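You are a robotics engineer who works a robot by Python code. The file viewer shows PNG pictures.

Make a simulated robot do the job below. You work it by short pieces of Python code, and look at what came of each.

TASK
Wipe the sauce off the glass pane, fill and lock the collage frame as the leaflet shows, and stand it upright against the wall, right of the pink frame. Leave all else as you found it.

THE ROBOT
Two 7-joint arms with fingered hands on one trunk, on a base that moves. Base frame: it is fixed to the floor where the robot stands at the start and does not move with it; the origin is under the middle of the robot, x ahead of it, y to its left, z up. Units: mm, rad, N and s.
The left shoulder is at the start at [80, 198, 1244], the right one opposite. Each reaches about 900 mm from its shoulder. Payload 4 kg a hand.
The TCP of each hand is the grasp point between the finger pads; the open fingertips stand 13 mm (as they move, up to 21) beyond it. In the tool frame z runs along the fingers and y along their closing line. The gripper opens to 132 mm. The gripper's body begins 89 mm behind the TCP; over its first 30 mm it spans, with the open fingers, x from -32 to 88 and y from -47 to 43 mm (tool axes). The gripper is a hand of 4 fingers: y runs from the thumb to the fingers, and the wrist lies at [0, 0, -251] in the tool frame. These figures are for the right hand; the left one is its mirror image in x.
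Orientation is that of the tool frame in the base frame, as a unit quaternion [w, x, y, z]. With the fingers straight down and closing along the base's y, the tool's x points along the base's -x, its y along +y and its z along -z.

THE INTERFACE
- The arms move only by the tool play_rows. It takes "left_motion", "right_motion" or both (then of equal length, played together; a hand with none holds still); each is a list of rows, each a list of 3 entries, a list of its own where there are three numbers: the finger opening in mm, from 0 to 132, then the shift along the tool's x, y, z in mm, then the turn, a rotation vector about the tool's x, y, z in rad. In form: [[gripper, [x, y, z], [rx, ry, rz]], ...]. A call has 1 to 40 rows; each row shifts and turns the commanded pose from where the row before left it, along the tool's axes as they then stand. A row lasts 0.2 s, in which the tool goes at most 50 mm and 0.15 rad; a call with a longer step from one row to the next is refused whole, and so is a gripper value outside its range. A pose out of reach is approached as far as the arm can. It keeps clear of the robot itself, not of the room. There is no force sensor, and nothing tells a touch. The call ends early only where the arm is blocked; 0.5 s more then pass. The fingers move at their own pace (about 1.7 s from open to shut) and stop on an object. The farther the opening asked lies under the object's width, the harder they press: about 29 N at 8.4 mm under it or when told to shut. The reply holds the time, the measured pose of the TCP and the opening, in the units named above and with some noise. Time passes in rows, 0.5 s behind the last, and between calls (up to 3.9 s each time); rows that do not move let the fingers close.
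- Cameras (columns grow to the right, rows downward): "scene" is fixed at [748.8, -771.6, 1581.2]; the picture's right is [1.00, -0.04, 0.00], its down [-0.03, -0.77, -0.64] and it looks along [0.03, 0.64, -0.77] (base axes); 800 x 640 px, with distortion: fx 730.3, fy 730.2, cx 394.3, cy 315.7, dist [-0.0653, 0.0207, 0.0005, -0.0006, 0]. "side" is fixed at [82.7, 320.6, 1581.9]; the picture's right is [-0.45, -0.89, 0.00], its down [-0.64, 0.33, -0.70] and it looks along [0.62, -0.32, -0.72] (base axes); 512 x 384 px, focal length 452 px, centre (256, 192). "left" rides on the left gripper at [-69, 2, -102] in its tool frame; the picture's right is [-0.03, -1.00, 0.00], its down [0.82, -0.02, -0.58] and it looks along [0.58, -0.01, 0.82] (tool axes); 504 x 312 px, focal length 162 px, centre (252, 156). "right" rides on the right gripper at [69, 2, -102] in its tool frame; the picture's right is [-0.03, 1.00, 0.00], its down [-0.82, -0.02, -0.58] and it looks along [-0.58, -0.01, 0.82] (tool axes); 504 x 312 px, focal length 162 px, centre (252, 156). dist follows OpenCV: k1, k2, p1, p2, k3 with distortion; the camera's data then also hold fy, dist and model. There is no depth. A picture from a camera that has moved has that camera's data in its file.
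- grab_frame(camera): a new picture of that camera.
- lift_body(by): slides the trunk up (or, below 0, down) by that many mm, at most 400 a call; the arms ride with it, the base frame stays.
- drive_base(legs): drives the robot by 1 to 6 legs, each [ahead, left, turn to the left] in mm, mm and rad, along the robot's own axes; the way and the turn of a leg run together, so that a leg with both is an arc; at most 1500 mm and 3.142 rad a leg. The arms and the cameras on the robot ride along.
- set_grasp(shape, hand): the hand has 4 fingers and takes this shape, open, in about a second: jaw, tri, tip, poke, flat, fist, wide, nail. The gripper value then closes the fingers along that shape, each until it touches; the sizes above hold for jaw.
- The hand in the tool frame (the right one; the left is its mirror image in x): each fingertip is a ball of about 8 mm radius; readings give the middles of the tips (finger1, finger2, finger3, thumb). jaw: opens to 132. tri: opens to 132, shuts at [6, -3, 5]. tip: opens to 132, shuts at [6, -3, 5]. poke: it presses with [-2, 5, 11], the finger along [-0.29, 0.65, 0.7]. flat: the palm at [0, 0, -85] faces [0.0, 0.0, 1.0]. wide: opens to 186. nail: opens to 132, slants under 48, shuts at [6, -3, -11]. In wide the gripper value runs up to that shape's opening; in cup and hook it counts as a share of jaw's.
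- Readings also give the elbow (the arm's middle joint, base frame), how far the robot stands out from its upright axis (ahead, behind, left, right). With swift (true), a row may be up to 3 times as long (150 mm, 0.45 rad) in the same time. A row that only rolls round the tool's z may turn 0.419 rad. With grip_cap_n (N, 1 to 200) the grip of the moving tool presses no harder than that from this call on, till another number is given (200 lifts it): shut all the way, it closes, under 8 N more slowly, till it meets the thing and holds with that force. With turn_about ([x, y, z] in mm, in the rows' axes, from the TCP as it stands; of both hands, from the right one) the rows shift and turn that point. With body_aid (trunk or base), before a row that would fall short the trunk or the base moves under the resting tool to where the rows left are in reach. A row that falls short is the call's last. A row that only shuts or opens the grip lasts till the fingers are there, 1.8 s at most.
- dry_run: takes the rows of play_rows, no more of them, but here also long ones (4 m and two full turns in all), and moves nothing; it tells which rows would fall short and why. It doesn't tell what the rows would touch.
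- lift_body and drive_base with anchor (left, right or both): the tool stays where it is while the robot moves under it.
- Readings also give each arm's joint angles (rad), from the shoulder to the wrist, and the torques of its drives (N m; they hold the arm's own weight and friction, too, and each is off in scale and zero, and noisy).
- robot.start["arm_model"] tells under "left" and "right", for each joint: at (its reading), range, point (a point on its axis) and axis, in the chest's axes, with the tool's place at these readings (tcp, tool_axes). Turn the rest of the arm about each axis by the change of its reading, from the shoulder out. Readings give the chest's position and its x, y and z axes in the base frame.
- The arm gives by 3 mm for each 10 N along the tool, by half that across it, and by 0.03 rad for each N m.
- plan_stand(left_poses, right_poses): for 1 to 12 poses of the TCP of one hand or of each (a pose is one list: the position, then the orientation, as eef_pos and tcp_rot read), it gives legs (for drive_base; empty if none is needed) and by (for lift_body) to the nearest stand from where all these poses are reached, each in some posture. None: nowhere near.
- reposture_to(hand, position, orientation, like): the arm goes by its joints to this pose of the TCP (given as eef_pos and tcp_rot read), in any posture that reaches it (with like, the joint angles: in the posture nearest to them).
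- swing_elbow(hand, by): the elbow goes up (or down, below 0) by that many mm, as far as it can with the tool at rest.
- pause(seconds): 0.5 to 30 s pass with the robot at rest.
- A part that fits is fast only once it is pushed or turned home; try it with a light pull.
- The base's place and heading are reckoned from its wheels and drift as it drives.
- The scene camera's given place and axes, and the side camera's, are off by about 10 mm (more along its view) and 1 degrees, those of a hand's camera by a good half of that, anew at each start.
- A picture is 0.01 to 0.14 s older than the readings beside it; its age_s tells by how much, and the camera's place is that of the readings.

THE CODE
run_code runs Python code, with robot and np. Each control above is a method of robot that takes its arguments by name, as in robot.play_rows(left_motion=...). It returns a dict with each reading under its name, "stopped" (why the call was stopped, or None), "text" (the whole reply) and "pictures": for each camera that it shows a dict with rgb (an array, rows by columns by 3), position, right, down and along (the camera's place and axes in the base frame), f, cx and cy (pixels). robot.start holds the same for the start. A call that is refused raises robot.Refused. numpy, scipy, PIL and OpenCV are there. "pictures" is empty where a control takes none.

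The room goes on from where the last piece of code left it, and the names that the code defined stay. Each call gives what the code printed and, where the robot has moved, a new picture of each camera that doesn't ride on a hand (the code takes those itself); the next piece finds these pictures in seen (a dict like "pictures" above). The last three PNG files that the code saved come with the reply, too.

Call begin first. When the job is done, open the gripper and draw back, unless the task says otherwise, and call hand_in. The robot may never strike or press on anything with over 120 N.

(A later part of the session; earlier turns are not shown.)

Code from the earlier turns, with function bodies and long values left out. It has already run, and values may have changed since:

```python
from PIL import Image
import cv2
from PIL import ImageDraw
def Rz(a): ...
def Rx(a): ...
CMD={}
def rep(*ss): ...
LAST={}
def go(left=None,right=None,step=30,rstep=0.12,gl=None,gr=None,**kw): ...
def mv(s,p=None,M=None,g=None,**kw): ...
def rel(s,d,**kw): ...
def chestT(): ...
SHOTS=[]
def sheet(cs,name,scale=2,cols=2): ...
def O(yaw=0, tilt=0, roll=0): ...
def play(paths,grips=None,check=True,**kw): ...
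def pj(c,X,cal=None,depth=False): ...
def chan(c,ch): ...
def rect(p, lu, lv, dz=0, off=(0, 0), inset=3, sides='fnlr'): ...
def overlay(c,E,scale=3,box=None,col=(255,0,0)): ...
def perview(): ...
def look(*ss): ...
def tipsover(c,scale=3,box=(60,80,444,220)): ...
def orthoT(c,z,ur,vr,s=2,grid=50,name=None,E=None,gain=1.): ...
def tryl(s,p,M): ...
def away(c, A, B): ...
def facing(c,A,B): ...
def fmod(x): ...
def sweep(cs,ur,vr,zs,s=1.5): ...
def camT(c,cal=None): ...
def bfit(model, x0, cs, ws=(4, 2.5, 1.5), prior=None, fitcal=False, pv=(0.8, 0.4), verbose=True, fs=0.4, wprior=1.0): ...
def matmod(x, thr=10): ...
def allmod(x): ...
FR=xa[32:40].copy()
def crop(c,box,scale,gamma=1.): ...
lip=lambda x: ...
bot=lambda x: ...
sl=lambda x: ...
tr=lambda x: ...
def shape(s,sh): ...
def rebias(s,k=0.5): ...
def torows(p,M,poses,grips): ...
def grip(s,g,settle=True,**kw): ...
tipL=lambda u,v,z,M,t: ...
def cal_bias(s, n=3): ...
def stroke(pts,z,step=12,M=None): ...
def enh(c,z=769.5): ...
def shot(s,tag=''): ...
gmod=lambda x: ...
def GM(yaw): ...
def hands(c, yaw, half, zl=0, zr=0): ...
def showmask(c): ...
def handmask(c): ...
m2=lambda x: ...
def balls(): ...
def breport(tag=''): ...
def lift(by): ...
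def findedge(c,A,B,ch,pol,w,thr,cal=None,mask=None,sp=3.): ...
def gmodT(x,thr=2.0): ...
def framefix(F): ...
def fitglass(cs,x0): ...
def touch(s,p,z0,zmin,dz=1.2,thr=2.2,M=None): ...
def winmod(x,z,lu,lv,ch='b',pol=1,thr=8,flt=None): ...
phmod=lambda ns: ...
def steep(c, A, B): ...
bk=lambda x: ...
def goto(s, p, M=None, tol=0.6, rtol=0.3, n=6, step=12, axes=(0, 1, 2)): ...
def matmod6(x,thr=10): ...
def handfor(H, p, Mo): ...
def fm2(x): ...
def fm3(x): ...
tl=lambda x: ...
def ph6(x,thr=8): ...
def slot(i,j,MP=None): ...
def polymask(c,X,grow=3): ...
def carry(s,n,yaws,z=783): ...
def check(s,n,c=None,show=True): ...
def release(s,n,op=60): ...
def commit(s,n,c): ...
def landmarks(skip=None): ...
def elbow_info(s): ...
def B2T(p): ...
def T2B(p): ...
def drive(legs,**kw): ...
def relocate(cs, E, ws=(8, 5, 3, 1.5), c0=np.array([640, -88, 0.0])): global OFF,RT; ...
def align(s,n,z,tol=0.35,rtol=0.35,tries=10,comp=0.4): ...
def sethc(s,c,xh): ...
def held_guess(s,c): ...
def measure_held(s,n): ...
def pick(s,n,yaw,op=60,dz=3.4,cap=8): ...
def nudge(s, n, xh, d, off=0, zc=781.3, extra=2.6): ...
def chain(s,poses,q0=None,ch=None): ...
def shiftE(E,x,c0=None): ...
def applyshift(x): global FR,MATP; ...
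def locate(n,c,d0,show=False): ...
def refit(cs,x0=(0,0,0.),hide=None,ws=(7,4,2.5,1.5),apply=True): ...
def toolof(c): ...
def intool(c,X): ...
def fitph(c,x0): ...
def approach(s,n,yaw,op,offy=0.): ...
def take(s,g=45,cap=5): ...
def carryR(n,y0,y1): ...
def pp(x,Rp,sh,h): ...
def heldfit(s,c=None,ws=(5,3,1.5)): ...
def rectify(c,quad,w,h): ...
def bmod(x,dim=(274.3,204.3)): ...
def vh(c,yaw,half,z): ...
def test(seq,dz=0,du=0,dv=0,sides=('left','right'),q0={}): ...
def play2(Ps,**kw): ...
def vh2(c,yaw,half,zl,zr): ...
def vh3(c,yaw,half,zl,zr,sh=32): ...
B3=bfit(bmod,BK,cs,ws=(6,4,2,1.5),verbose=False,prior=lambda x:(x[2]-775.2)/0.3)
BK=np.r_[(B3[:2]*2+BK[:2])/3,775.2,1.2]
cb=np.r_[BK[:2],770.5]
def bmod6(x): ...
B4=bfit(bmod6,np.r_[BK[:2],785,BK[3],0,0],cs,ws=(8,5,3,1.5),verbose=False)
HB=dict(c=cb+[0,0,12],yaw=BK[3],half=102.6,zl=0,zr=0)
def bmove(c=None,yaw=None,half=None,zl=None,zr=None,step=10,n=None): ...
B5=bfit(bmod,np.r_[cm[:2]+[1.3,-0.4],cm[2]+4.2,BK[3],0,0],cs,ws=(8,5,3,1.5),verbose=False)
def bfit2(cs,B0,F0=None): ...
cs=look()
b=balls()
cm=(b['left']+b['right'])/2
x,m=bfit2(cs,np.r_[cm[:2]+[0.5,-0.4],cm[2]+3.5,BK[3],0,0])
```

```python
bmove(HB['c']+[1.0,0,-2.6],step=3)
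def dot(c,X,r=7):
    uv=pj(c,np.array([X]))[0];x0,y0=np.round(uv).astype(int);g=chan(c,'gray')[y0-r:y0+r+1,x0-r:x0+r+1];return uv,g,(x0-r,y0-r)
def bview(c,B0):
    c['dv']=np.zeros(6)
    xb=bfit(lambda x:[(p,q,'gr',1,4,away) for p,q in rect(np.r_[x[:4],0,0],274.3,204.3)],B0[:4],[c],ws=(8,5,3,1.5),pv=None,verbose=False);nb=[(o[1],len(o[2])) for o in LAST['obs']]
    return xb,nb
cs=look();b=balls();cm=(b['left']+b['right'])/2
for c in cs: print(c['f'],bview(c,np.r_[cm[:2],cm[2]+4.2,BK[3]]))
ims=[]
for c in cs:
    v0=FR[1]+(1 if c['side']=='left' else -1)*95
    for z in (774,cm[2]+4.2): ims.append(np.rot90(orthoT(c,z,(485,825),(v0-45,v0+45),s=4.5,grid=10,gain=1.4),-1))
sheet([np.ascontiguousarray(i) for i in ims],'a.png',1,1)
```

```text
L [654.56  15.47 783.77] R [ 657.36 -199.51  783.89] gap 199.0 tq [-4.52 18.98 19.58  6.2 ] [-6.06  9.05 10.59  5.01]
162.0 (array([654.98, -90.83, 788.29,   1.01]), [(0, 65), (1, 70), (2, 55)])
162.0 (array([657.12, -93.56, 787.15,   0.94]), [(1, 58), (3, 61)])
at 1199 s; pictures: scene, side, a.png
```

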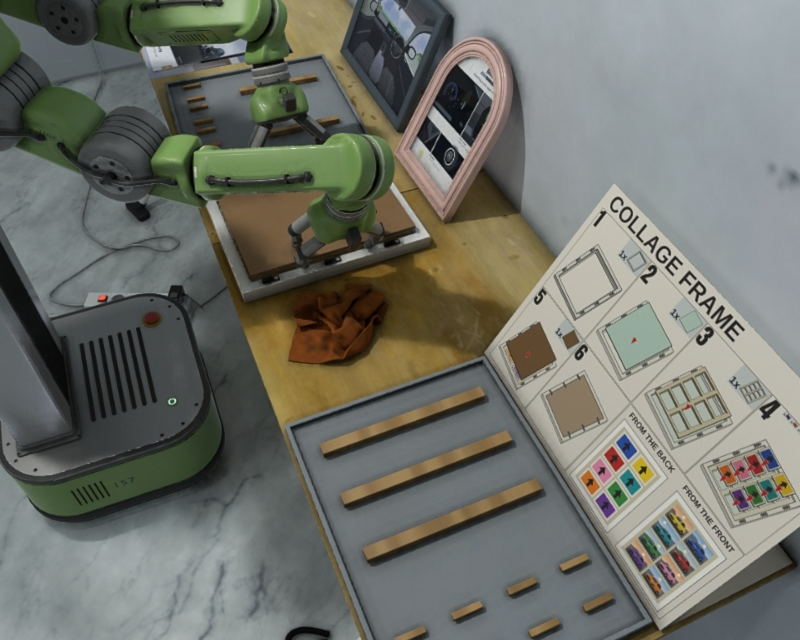

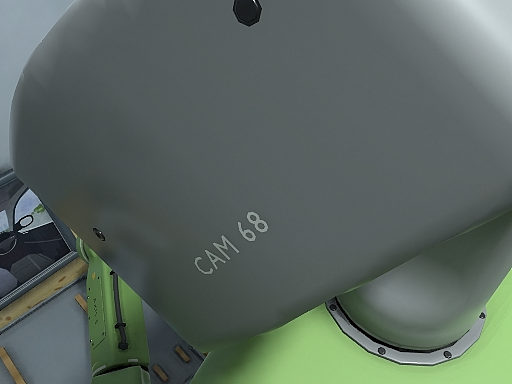

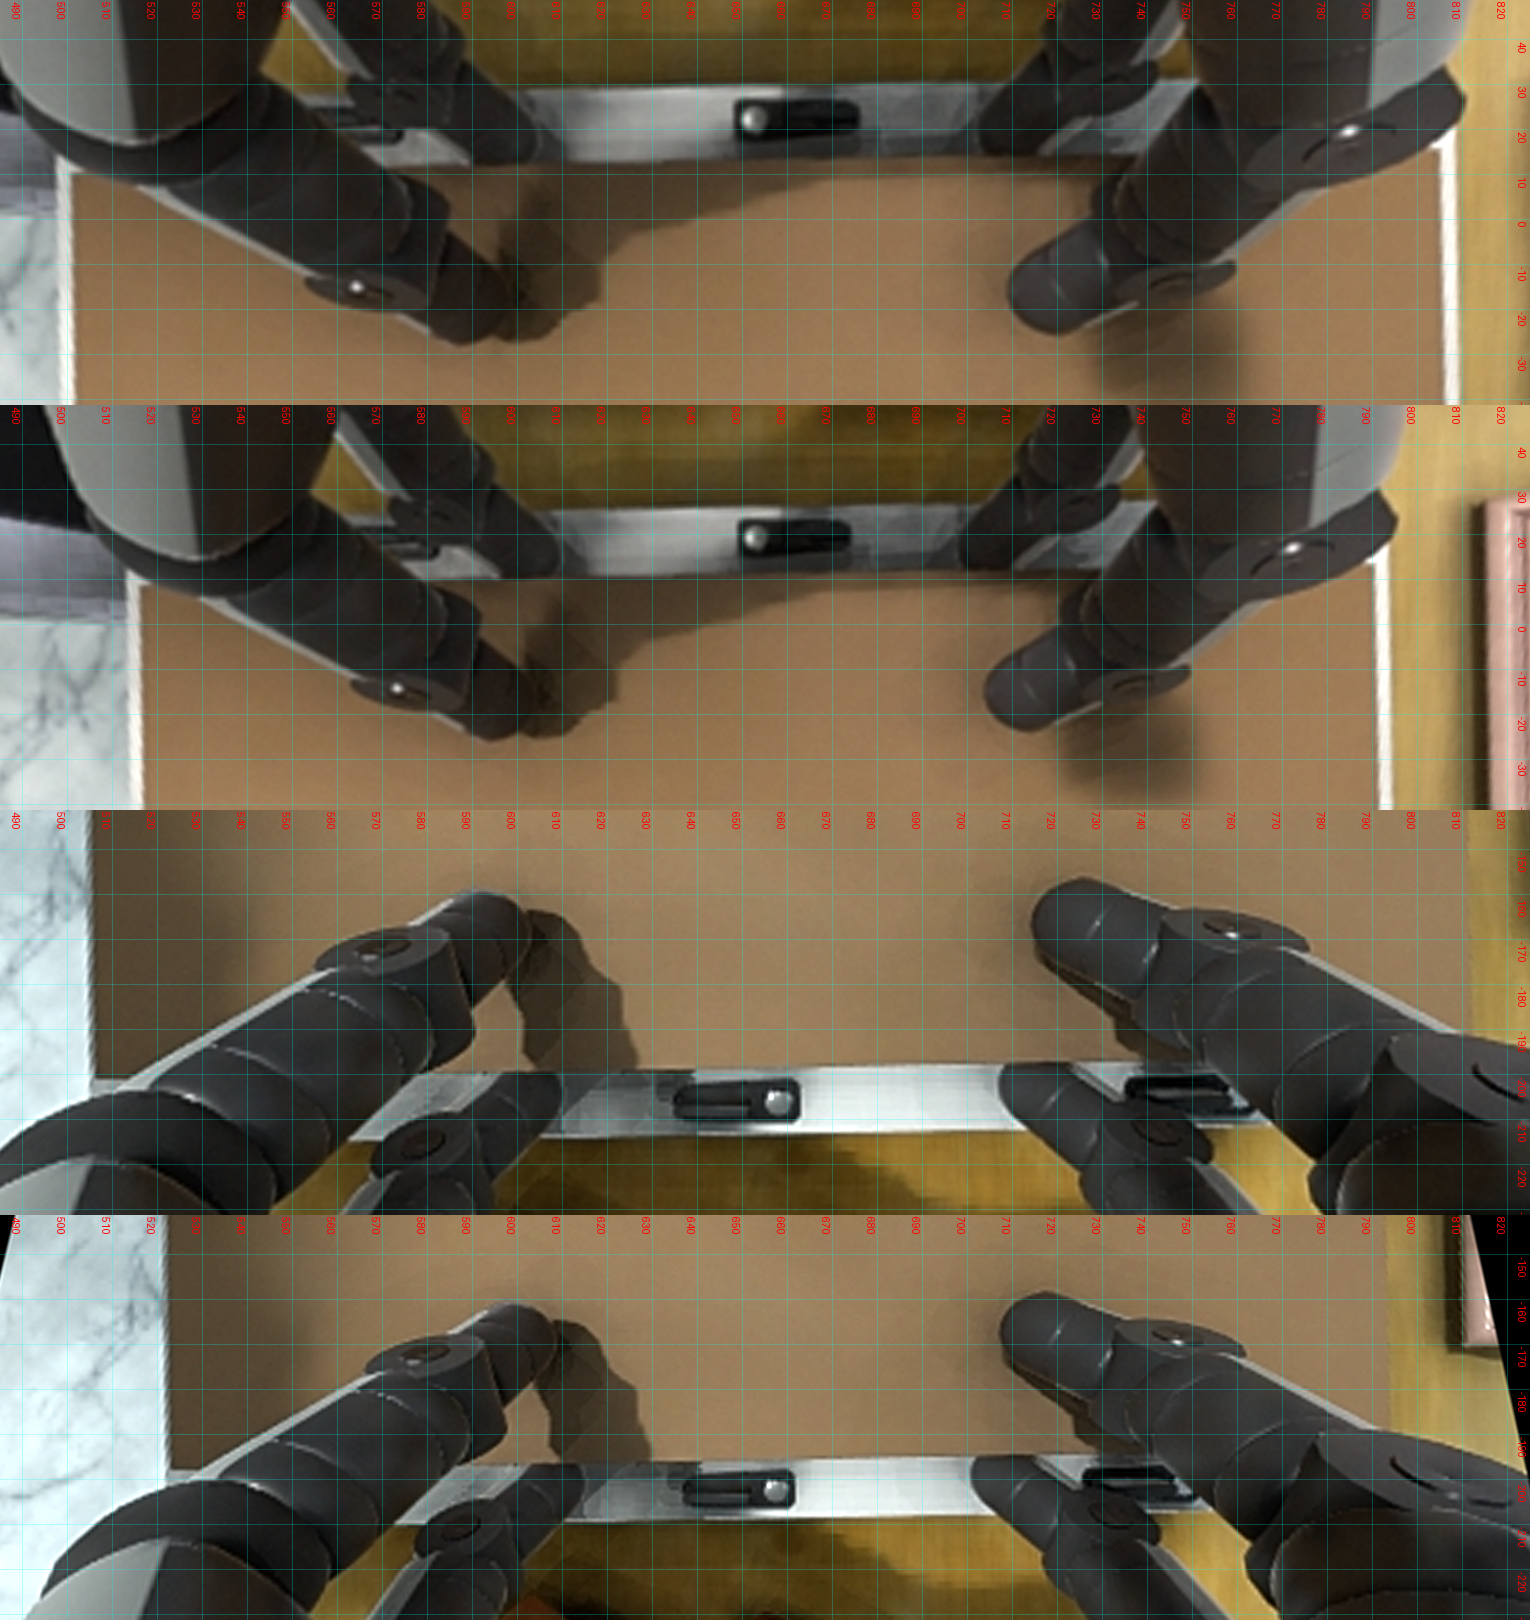

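```python
H0={k:HB[k] for k in HB}
def hb(half,dz=0): return hands(H0['c']+[0,0.3,dz],H0['yaw'],half,H0['zl'],H0['zr'])
play2([hb(h,-0.6) for h in (103.5,104.4,105.2,106,106.6)]+[hb(111,-0.3),hb(115,0.5),hb(116,1),hb(116,1)]);breport()
c_a=look()
play2([hb(116,z) for z in (6,14,24,36)]);cs=look()
sheet([crop(c,(0,40,504,230),3.2,0.85) for c in cs],'a.png',1,1)
```

```text
L [653.58  26.32 785.5 ] R [ 657.91 -207.47  784.31] gap 217.8 tq [-0.34 14.59 17.37  4.82] [-0.56 11.5  11.84  6.56]
at 1205 s; pictures: scene, side, a.png
```

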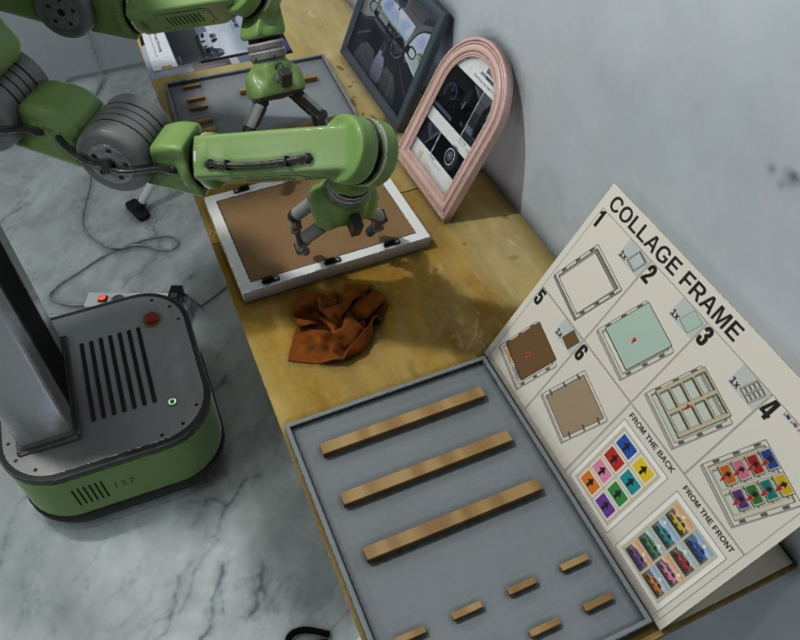

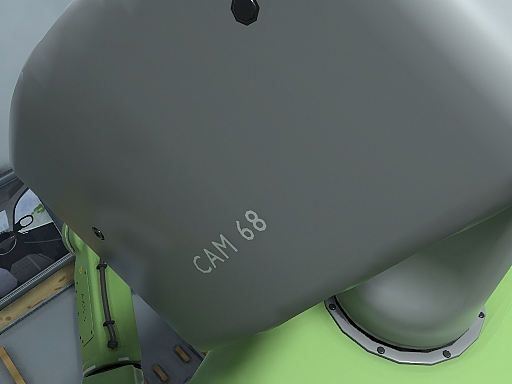

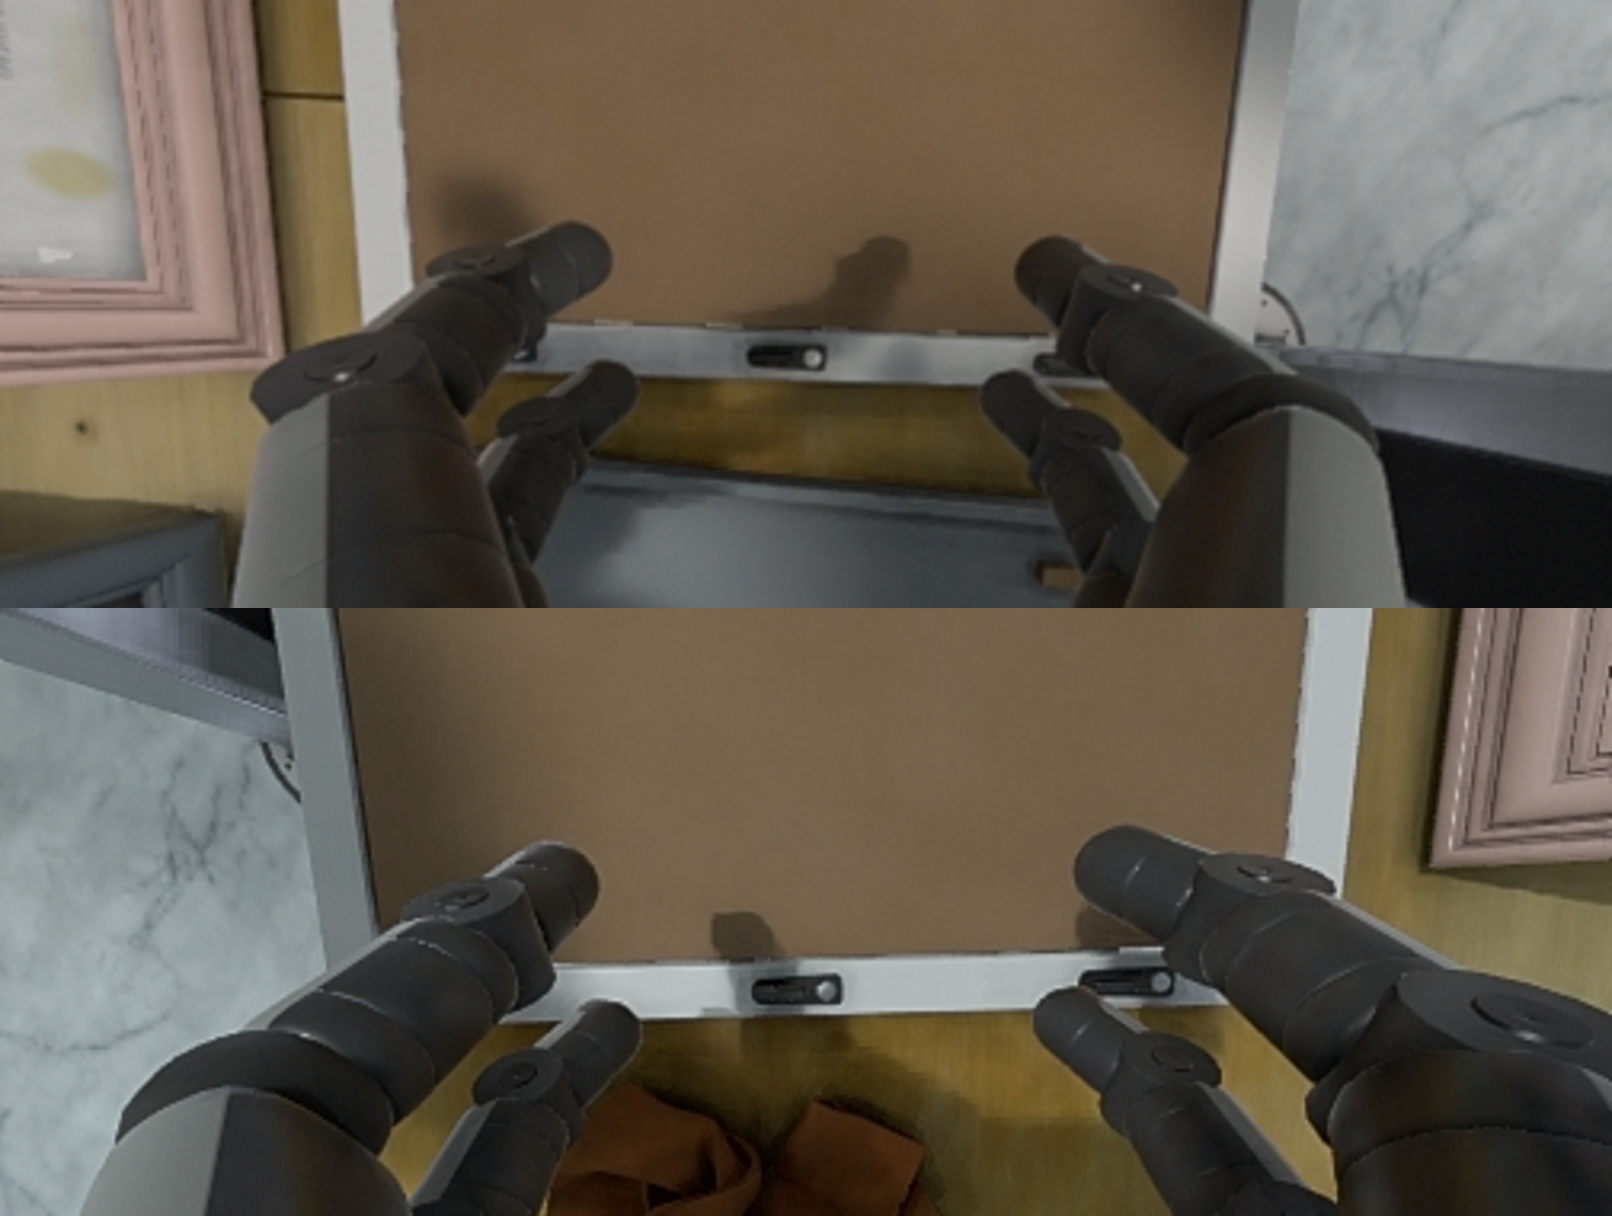

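```python
go(left=(np.array([690,130,860.]),O(-90)),right=(np.array([690,-120,860.]),O(-60)),step=20)
print(lift(70));drive([[0,-250,0]])
mv('right',[660,-330,860],O(0),step=25);shape('left','poke');shape('right','poke')
def fmod2(x):
    return [(a,b,'b',-1,15,away) for a,b in rect(x[:4],FR[4],FR[5])]+[(a,b,'b',1,15) for a,b in rect(x[:4],FR[6],FR[7])]
cl=[tryl('left',[655,30,850],O(-90)),tryl('left',[760,70,812],O(-90)),tryl('left',[655,70,812],O(-90)),tryl('left',[590,70,812],O(-90))]
mv('left',[650,120,860],step=20)
cr=[tryl('right',[655,-210,850],O(-90)),tryl('right',[750,-250,815],O(-90)),tryl('right',[655,-250,815],O(-90)),tryl('right',[600,-250,815],O(-90))]
relocate([c for c in cl+cr if c],fmod2(FR))
sheet([crop(c,(90,10,414,190),2.6,0.8) for c in (cl[1],cl[3],cr[1],cr[3]) if c],'a.png',1,2)
```

```text
67.09999999999991
base [185.33 -90.86   0.  ] heading -0.67
drift [ 1.83 -2.12 -0.07] n 2384 med 0.5
at 1236 s; pictures: scene, side, a.png
```

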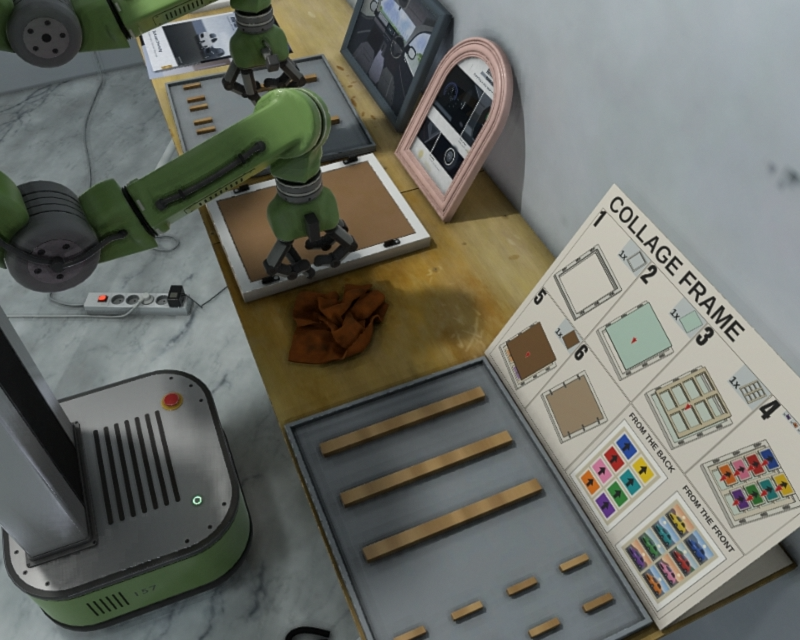

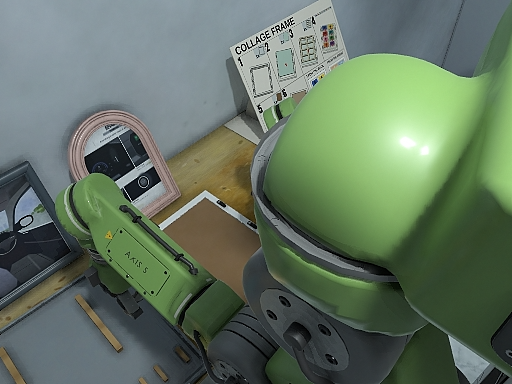

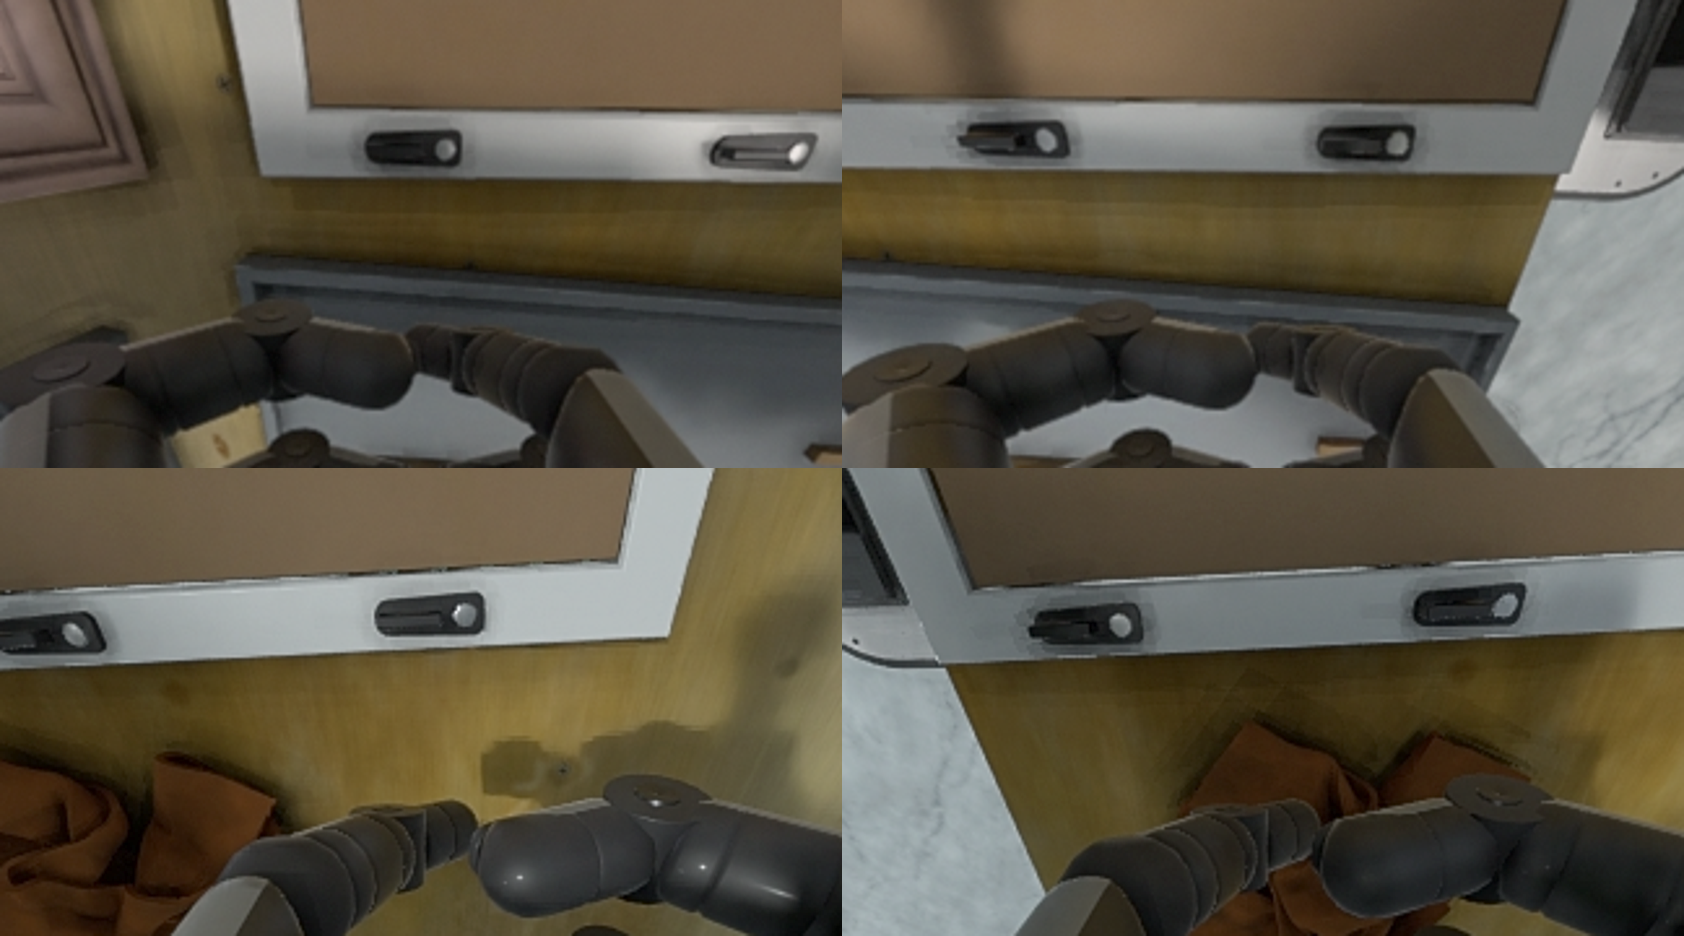

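```python
allc=[c for c in cl+cr if c]
bfit(lambda x:fmod2(FR),[0.],allc,ws=(3.5,2,1.2),verbose=False,wprior=0.7);perview()
def F2T(p): return np.array([FR[0],FR[1],0])+Rz(FR[3])@np.array(p,float)
def T2F(p): return Rz(-FR[3])@(np.array(p,float)-[FR[0],FR[1],0])
def patch(c,cx,cy,z,w=36,h=22,s=8,gam=0.6):
    xs=cx-w+(np.arange(int(2*w*s))+.5)/s;ys=cy+h-(np.arange(int(2*h*s))+.5)/s;X,Y=np.meshgrid(xs,ys)
    P=np.stack([X,Y,np.full_like(X,z)],-1).reshape(-1,3)@Rz(FR[3]).T+[FR[0],FR[1],0];uv=pj(c,P)
    im=cv2.remap(c['rgb'],uv[:,0].reshape(X.shape).astype(np.float32),uv[:,1].reshape(X.shape).astype(np.float32),cv2.INTER_CUBIC)
    I=Image.fromarray((255*(im/255.)**gam).astype(np.uint8));d=ImageDraw.Draw(I,'RGBA')
    for x in np.arange(np.ceil((cx-w)/10)*10,cx+w,10): d.line([((x-cx+w)*s,0),((x-cx+w)*s,I.height)],fill=(0,255,255,70));d.text(((x-cx+w)*s+2,2),str(int(x)),fill=(255,0,0,255))
    for y in np.arange(np.ceil((cy-h)/10)*10,cy+h,10): d.line([(0,(cy+h-y)*s),(I.width,(cy+h-y)*s)],fill=(0,255,255,70));d.text((2,(cy+h-y)*s+1),str(int(y)),fill=(255,0,0,255))
    return np.array(I)
sheet([patch(cl[3],-92,112,775.5,h=14),patch(cl[2],8,112,775.5,h=14),patch(cl[1],100,112,775.5,h=14),patch(cr[3],-100,-112,775.5,h=14),patch(cr[2],-8,-112,775.5,h=14),patch(cr[1],88,-112,775.5,h=14),patch(cl[3],8,112,775.5,h=14),patch(cl[1],8,112,775.5,h=14),patch(cr[1],-8,-112,775.5,h=14),patch(SHOTS[-40],0,112,775.5,h=14)][:9],'a.png',1,3)
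print([np.round(T2F(camT(c)[0])) for c in allc])
```

```text
{288: (343, 0.17), 289: (341, 0.15), 290: (450, 0.19), 291: (377, 0.11), 292: (436, 0.19), 293: (308, 0.11), 294: (402, 0.17), 295: (325, 0.13)}
[array([  2.,  61., 952.]), array([106.,  97., 916.]), array([  1.,  97., 914.]), array([-61.,  99., 916.]), array([ -6., -57., 935.]), array([ 88., -98., 898.]), array([ -9., -98., 901.]), array([-63., -97., 901.])]
at 1236 s; pictures: a.png
```

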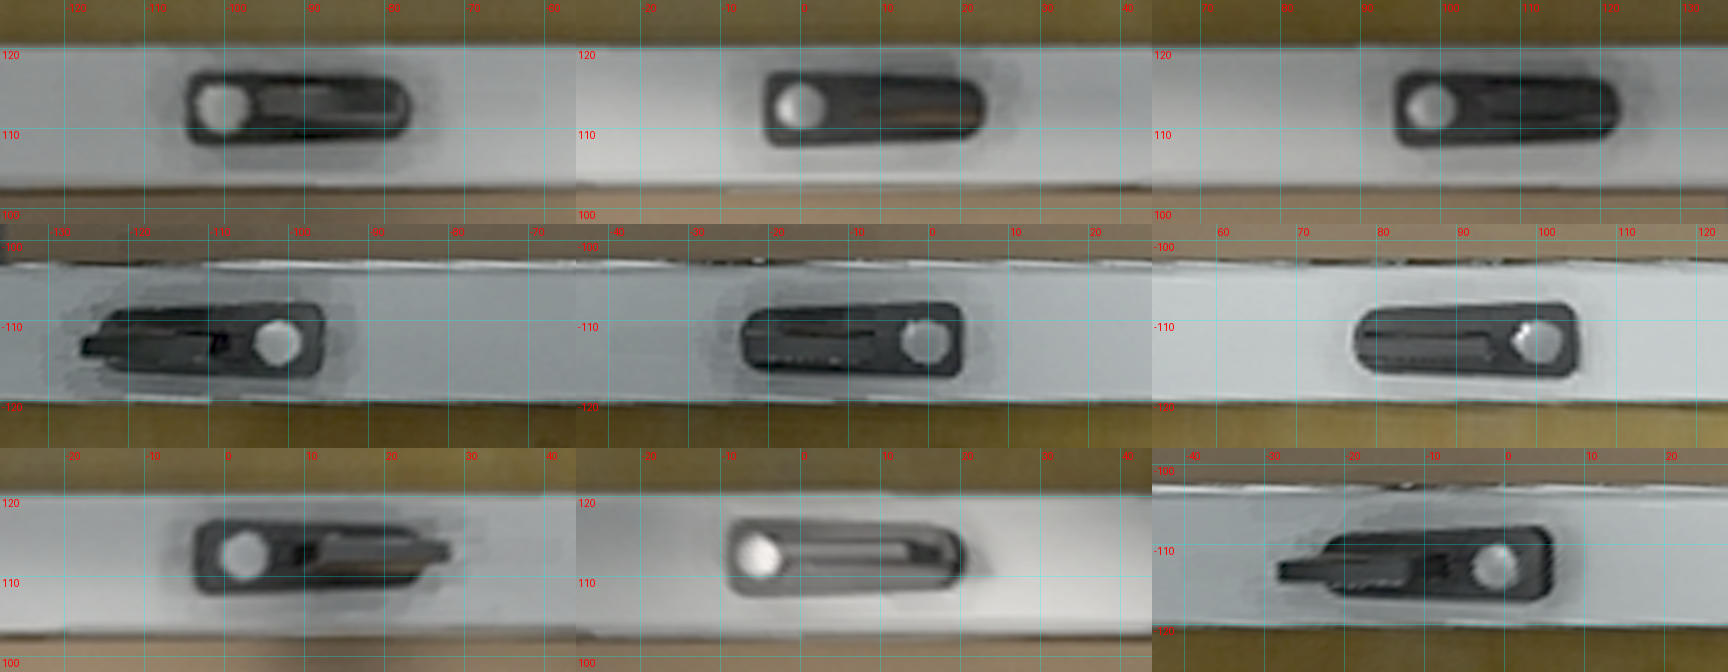

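```python
mv('right',[660,-230,850],step=20);drive([[-60,0,0]])
ca=tryl('left',[690,60,830],O(-90));mv('left',[680,110,840],step=20);cb=tryl('right',[660,-220,835],O(-90));relocate([ca,cb],fmod2(FR))
mv('right',[660,-200,830],O(0),step=25);mv('right',F2T([0,-80,810]),O(90),step=25)
zz=touch('right',F2T([0,-80,0]),790,780,dz=1.2,thr=2.0);rep('right')
def tabpath(i,side,a0=0,a1=92,z=790.,r=15.5):
    sg=1 if side=='left' else -1;pv=np.array([100.*i,112.5*sg,0])
    P=lambda a,lat,z_: F2T(pv+Rz(-a)@np.array([r*sg,lat*sg,0])+[0,0,z_])
    pre=[P(a0,15,z_) for z_ in (z+14,z+8,z+3,z)]+[P(a0,12.5,z),P(a0,10.5,z)]
    arc=[P(a,9.4,z) for a in np.linspace(a0,a1,max(3,int((a1-a0)/6)+1))]
    post=[P(a1,9.4,z),P(a1,12,z+0.5),P(a1,15,z+3),P(a1,16,z+12),P(a1,16,z+22)]
    return pre,arc,post
def tab(i,side,**k):
    pre,arc,post=tabpath(i,side,**k);M=CMD[side][1]
    mv(side,pre[0]+[0,0,10],step=20);goto(side,pre[0],tol=0.9,rtol=0.6,n=3);rebias(side,0.5)
    play({side:[(p,M) for p in pre[1:]+arc+post]})
tab(0,'left');c=tryl('left',F2T([0,150,812]),O(-90))
sheet([crop(c,(90,10,414,190),4,0.8)],'a.png',1,1)
```

```text
base [119.45 -92.76   0.  ] heading -0.43
drift [ 1.39 -0.52 -0.2 ] n 895 med 0.45
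790.0 [ 658.95 -172.59  788.  ] [12.24 12.07  6.9 ]
788.8 [ 658.91 -172.69  787.7 ] [11.62 11.39  6.3 ]
787.6 [ 658.63 -172.59  787.8 ] [11.36 11.17  6.01]
786.4 [ 659.21 -171.3   788.3 ] [11.1  10.62  5.47]
785.2 [ 659.78 -171.19  787.9 ] [10.46 10.1   5.42]
right p [ 659.78 -171.19  787.9 ] err [ 3.1  -0.05  2.7 ] rerr [-0.47 -0.33 -0.1 ] open 0.1 q [-0.27  0.06  0.88  0.63  2.52  1.9  -0.35]
at 1264 s; pictures: scene, side, a.png
```

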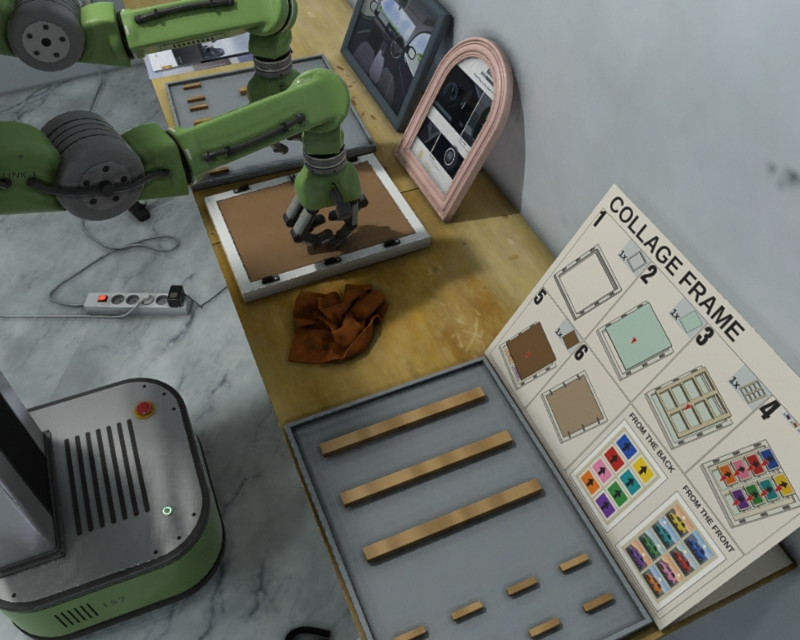

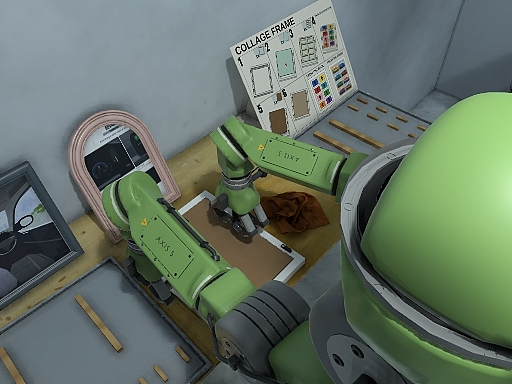

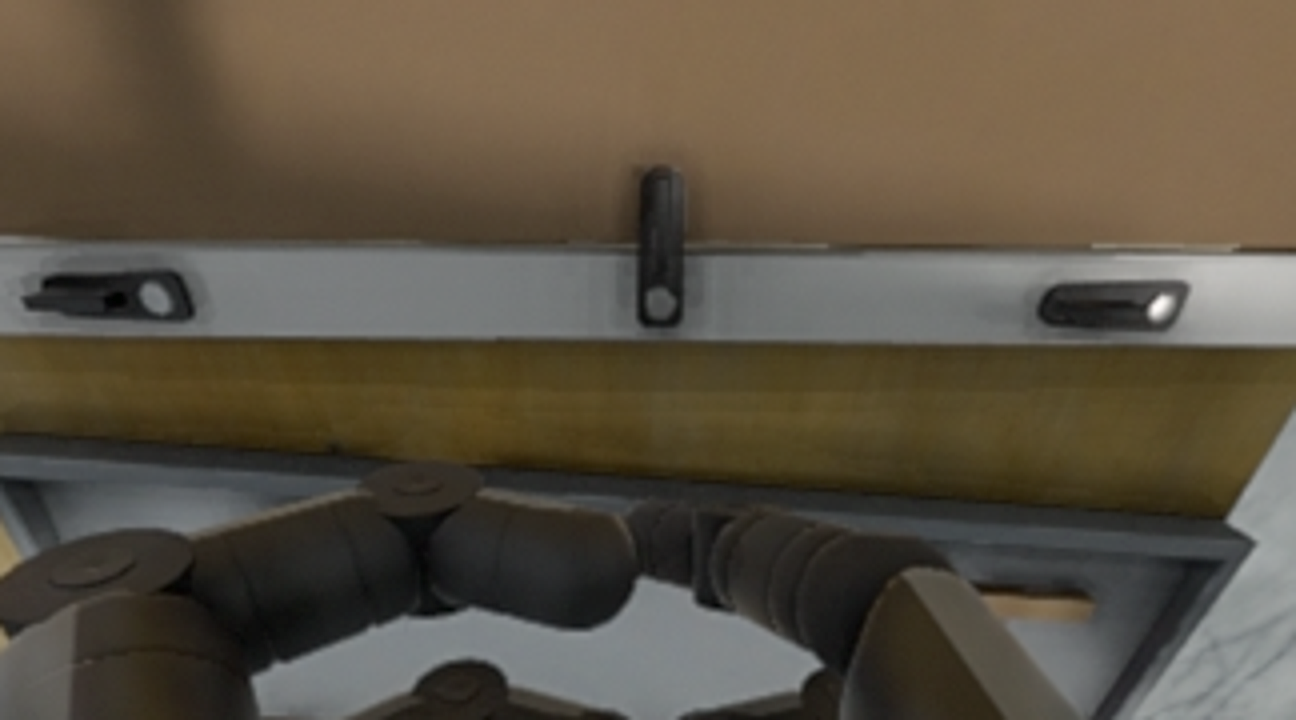

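```python
tab(1,'left');c1=tryl('left',F2T([100,150,812]),O(-90))
tab(-1,'left');c2=tryl('left',F2T([-90,150,812]),O(-90))
def fshift(cs):
    global FR
    x=bfit(lambda x:fmod2(np.r_[x[:2],FR[2],x[2]]),[FR[0],FR[1],FR[3]],cs,ws=(6,3.5,2,1.2),verbose=False);print('frame moved',x-[FR[0],FR[1],FR[3]]);return x
fshift([c1,c2])
sheet([patch(c1,100,105,777,w=30,h=24),patch(c,0,105,777,w=30,h=24),patch(c2,-100,105,777,w=30,h=24)],'a.png',1,3)
```

```text
frame moved [-1.18 -0.27  0.04]
at 1286 s; pictures: scene, side, a.png
```

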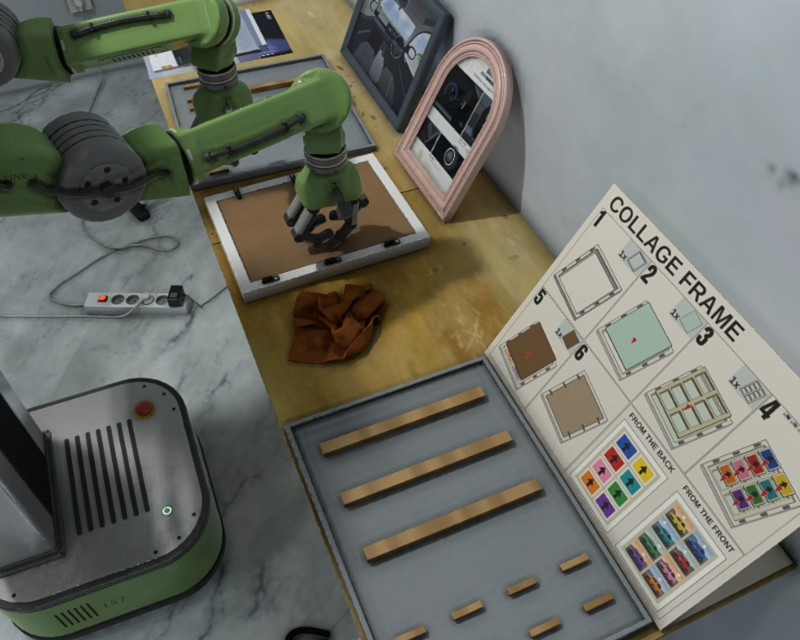

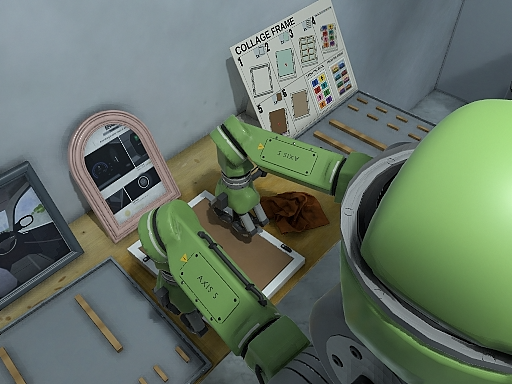

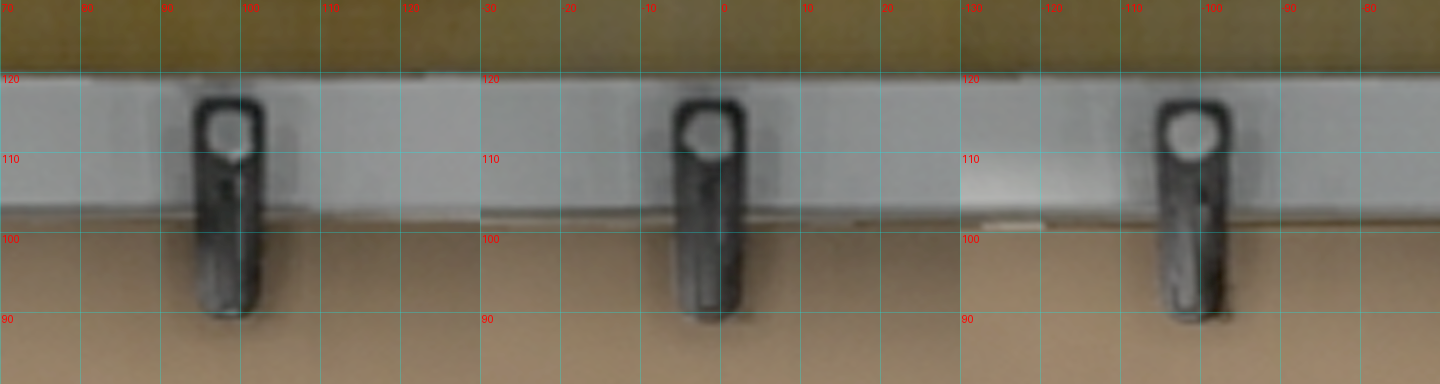

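```python
rel('right',[0,0,25],step=8);mv('right',F2T([0,-135,820]),step=15)
mv('left',F2T([0,120,825]),O(-180),step=25);mv('left',F2T([20,70,815]),O(-200),step=20)
touch('left',F2T([20,70,0]),789,780,dz=1.2,thr=2.0)
rc=[]
for i in (0,1,-1):
    tab(i,'right',z=791);rc.append(tryl('right',F2T([100*i,-85,815]),O(90)))
fshift(rc)
sheet([patch(c,100*i,-105,777,w=30,h=24) for c,i in zip(rc,(0,1,-1))],'a.png',1,3)
```

```text
789.0 [674.65 -19.61 788.6 ] [16.37 15.57  4.62]
787.8 [675.33 -19.21 788.3 ] [15.68 14.58  4.14]
786.6 [675.17 -19.37 788.3 ] [15.74 12.72  3.33]
785.4 [675.32 -19.53 788.3 ] [14.96 11.95  3.18]
frame moved [-1.81 -0.61  0.13]
at 1328 s; pictures: scene, side, a.png
```

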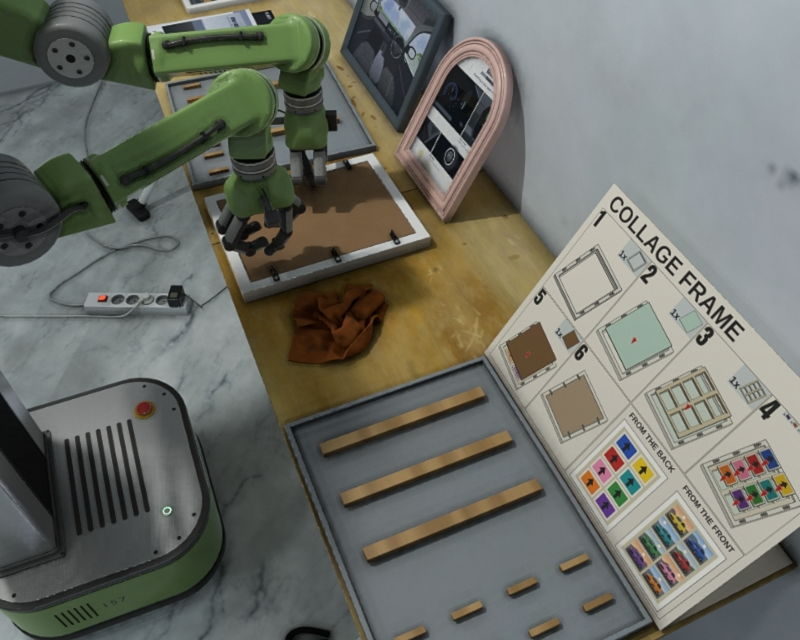

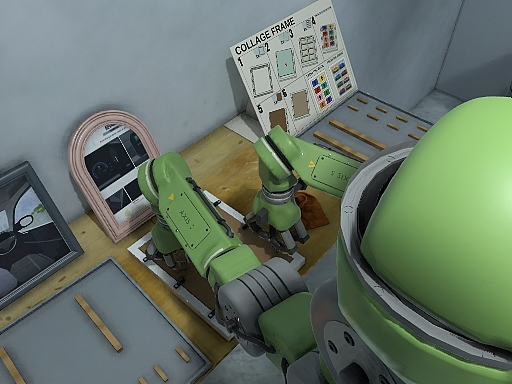

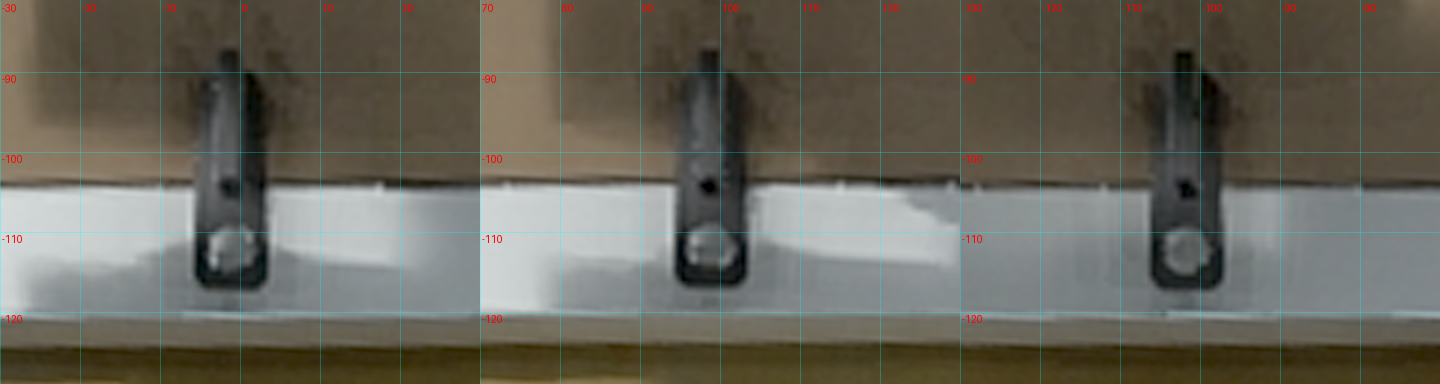

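```python
rel('left',[0,0,30],step=8);mv('left',[650,150,880],O(-120),step=25);shape('left','jaw')
mv('right',[640,-250,880],O(0),step=25);shape('right','jaw')
print(lift(90),chestT()[0])
print(O(0,-30)[:,2])
sv=[tryl('right',p,O(yw,tl)) for p,yw,tl in (([760,-180,1000],0,-25),([760,-300,1000],0,-25),([740,-440,1010],0,-25),([760,-300,880],0,-25))]
sheet([crop(c,(0,0,504,312),1.7,0.8) for c in sv if c],'a.png',1,2)
```

```text
87.0 [ 123.71  -95.3  1402.3 ]
[ 0.5   0.   -0.87]
at 1349 s; pictures: scene, side, a.png
```

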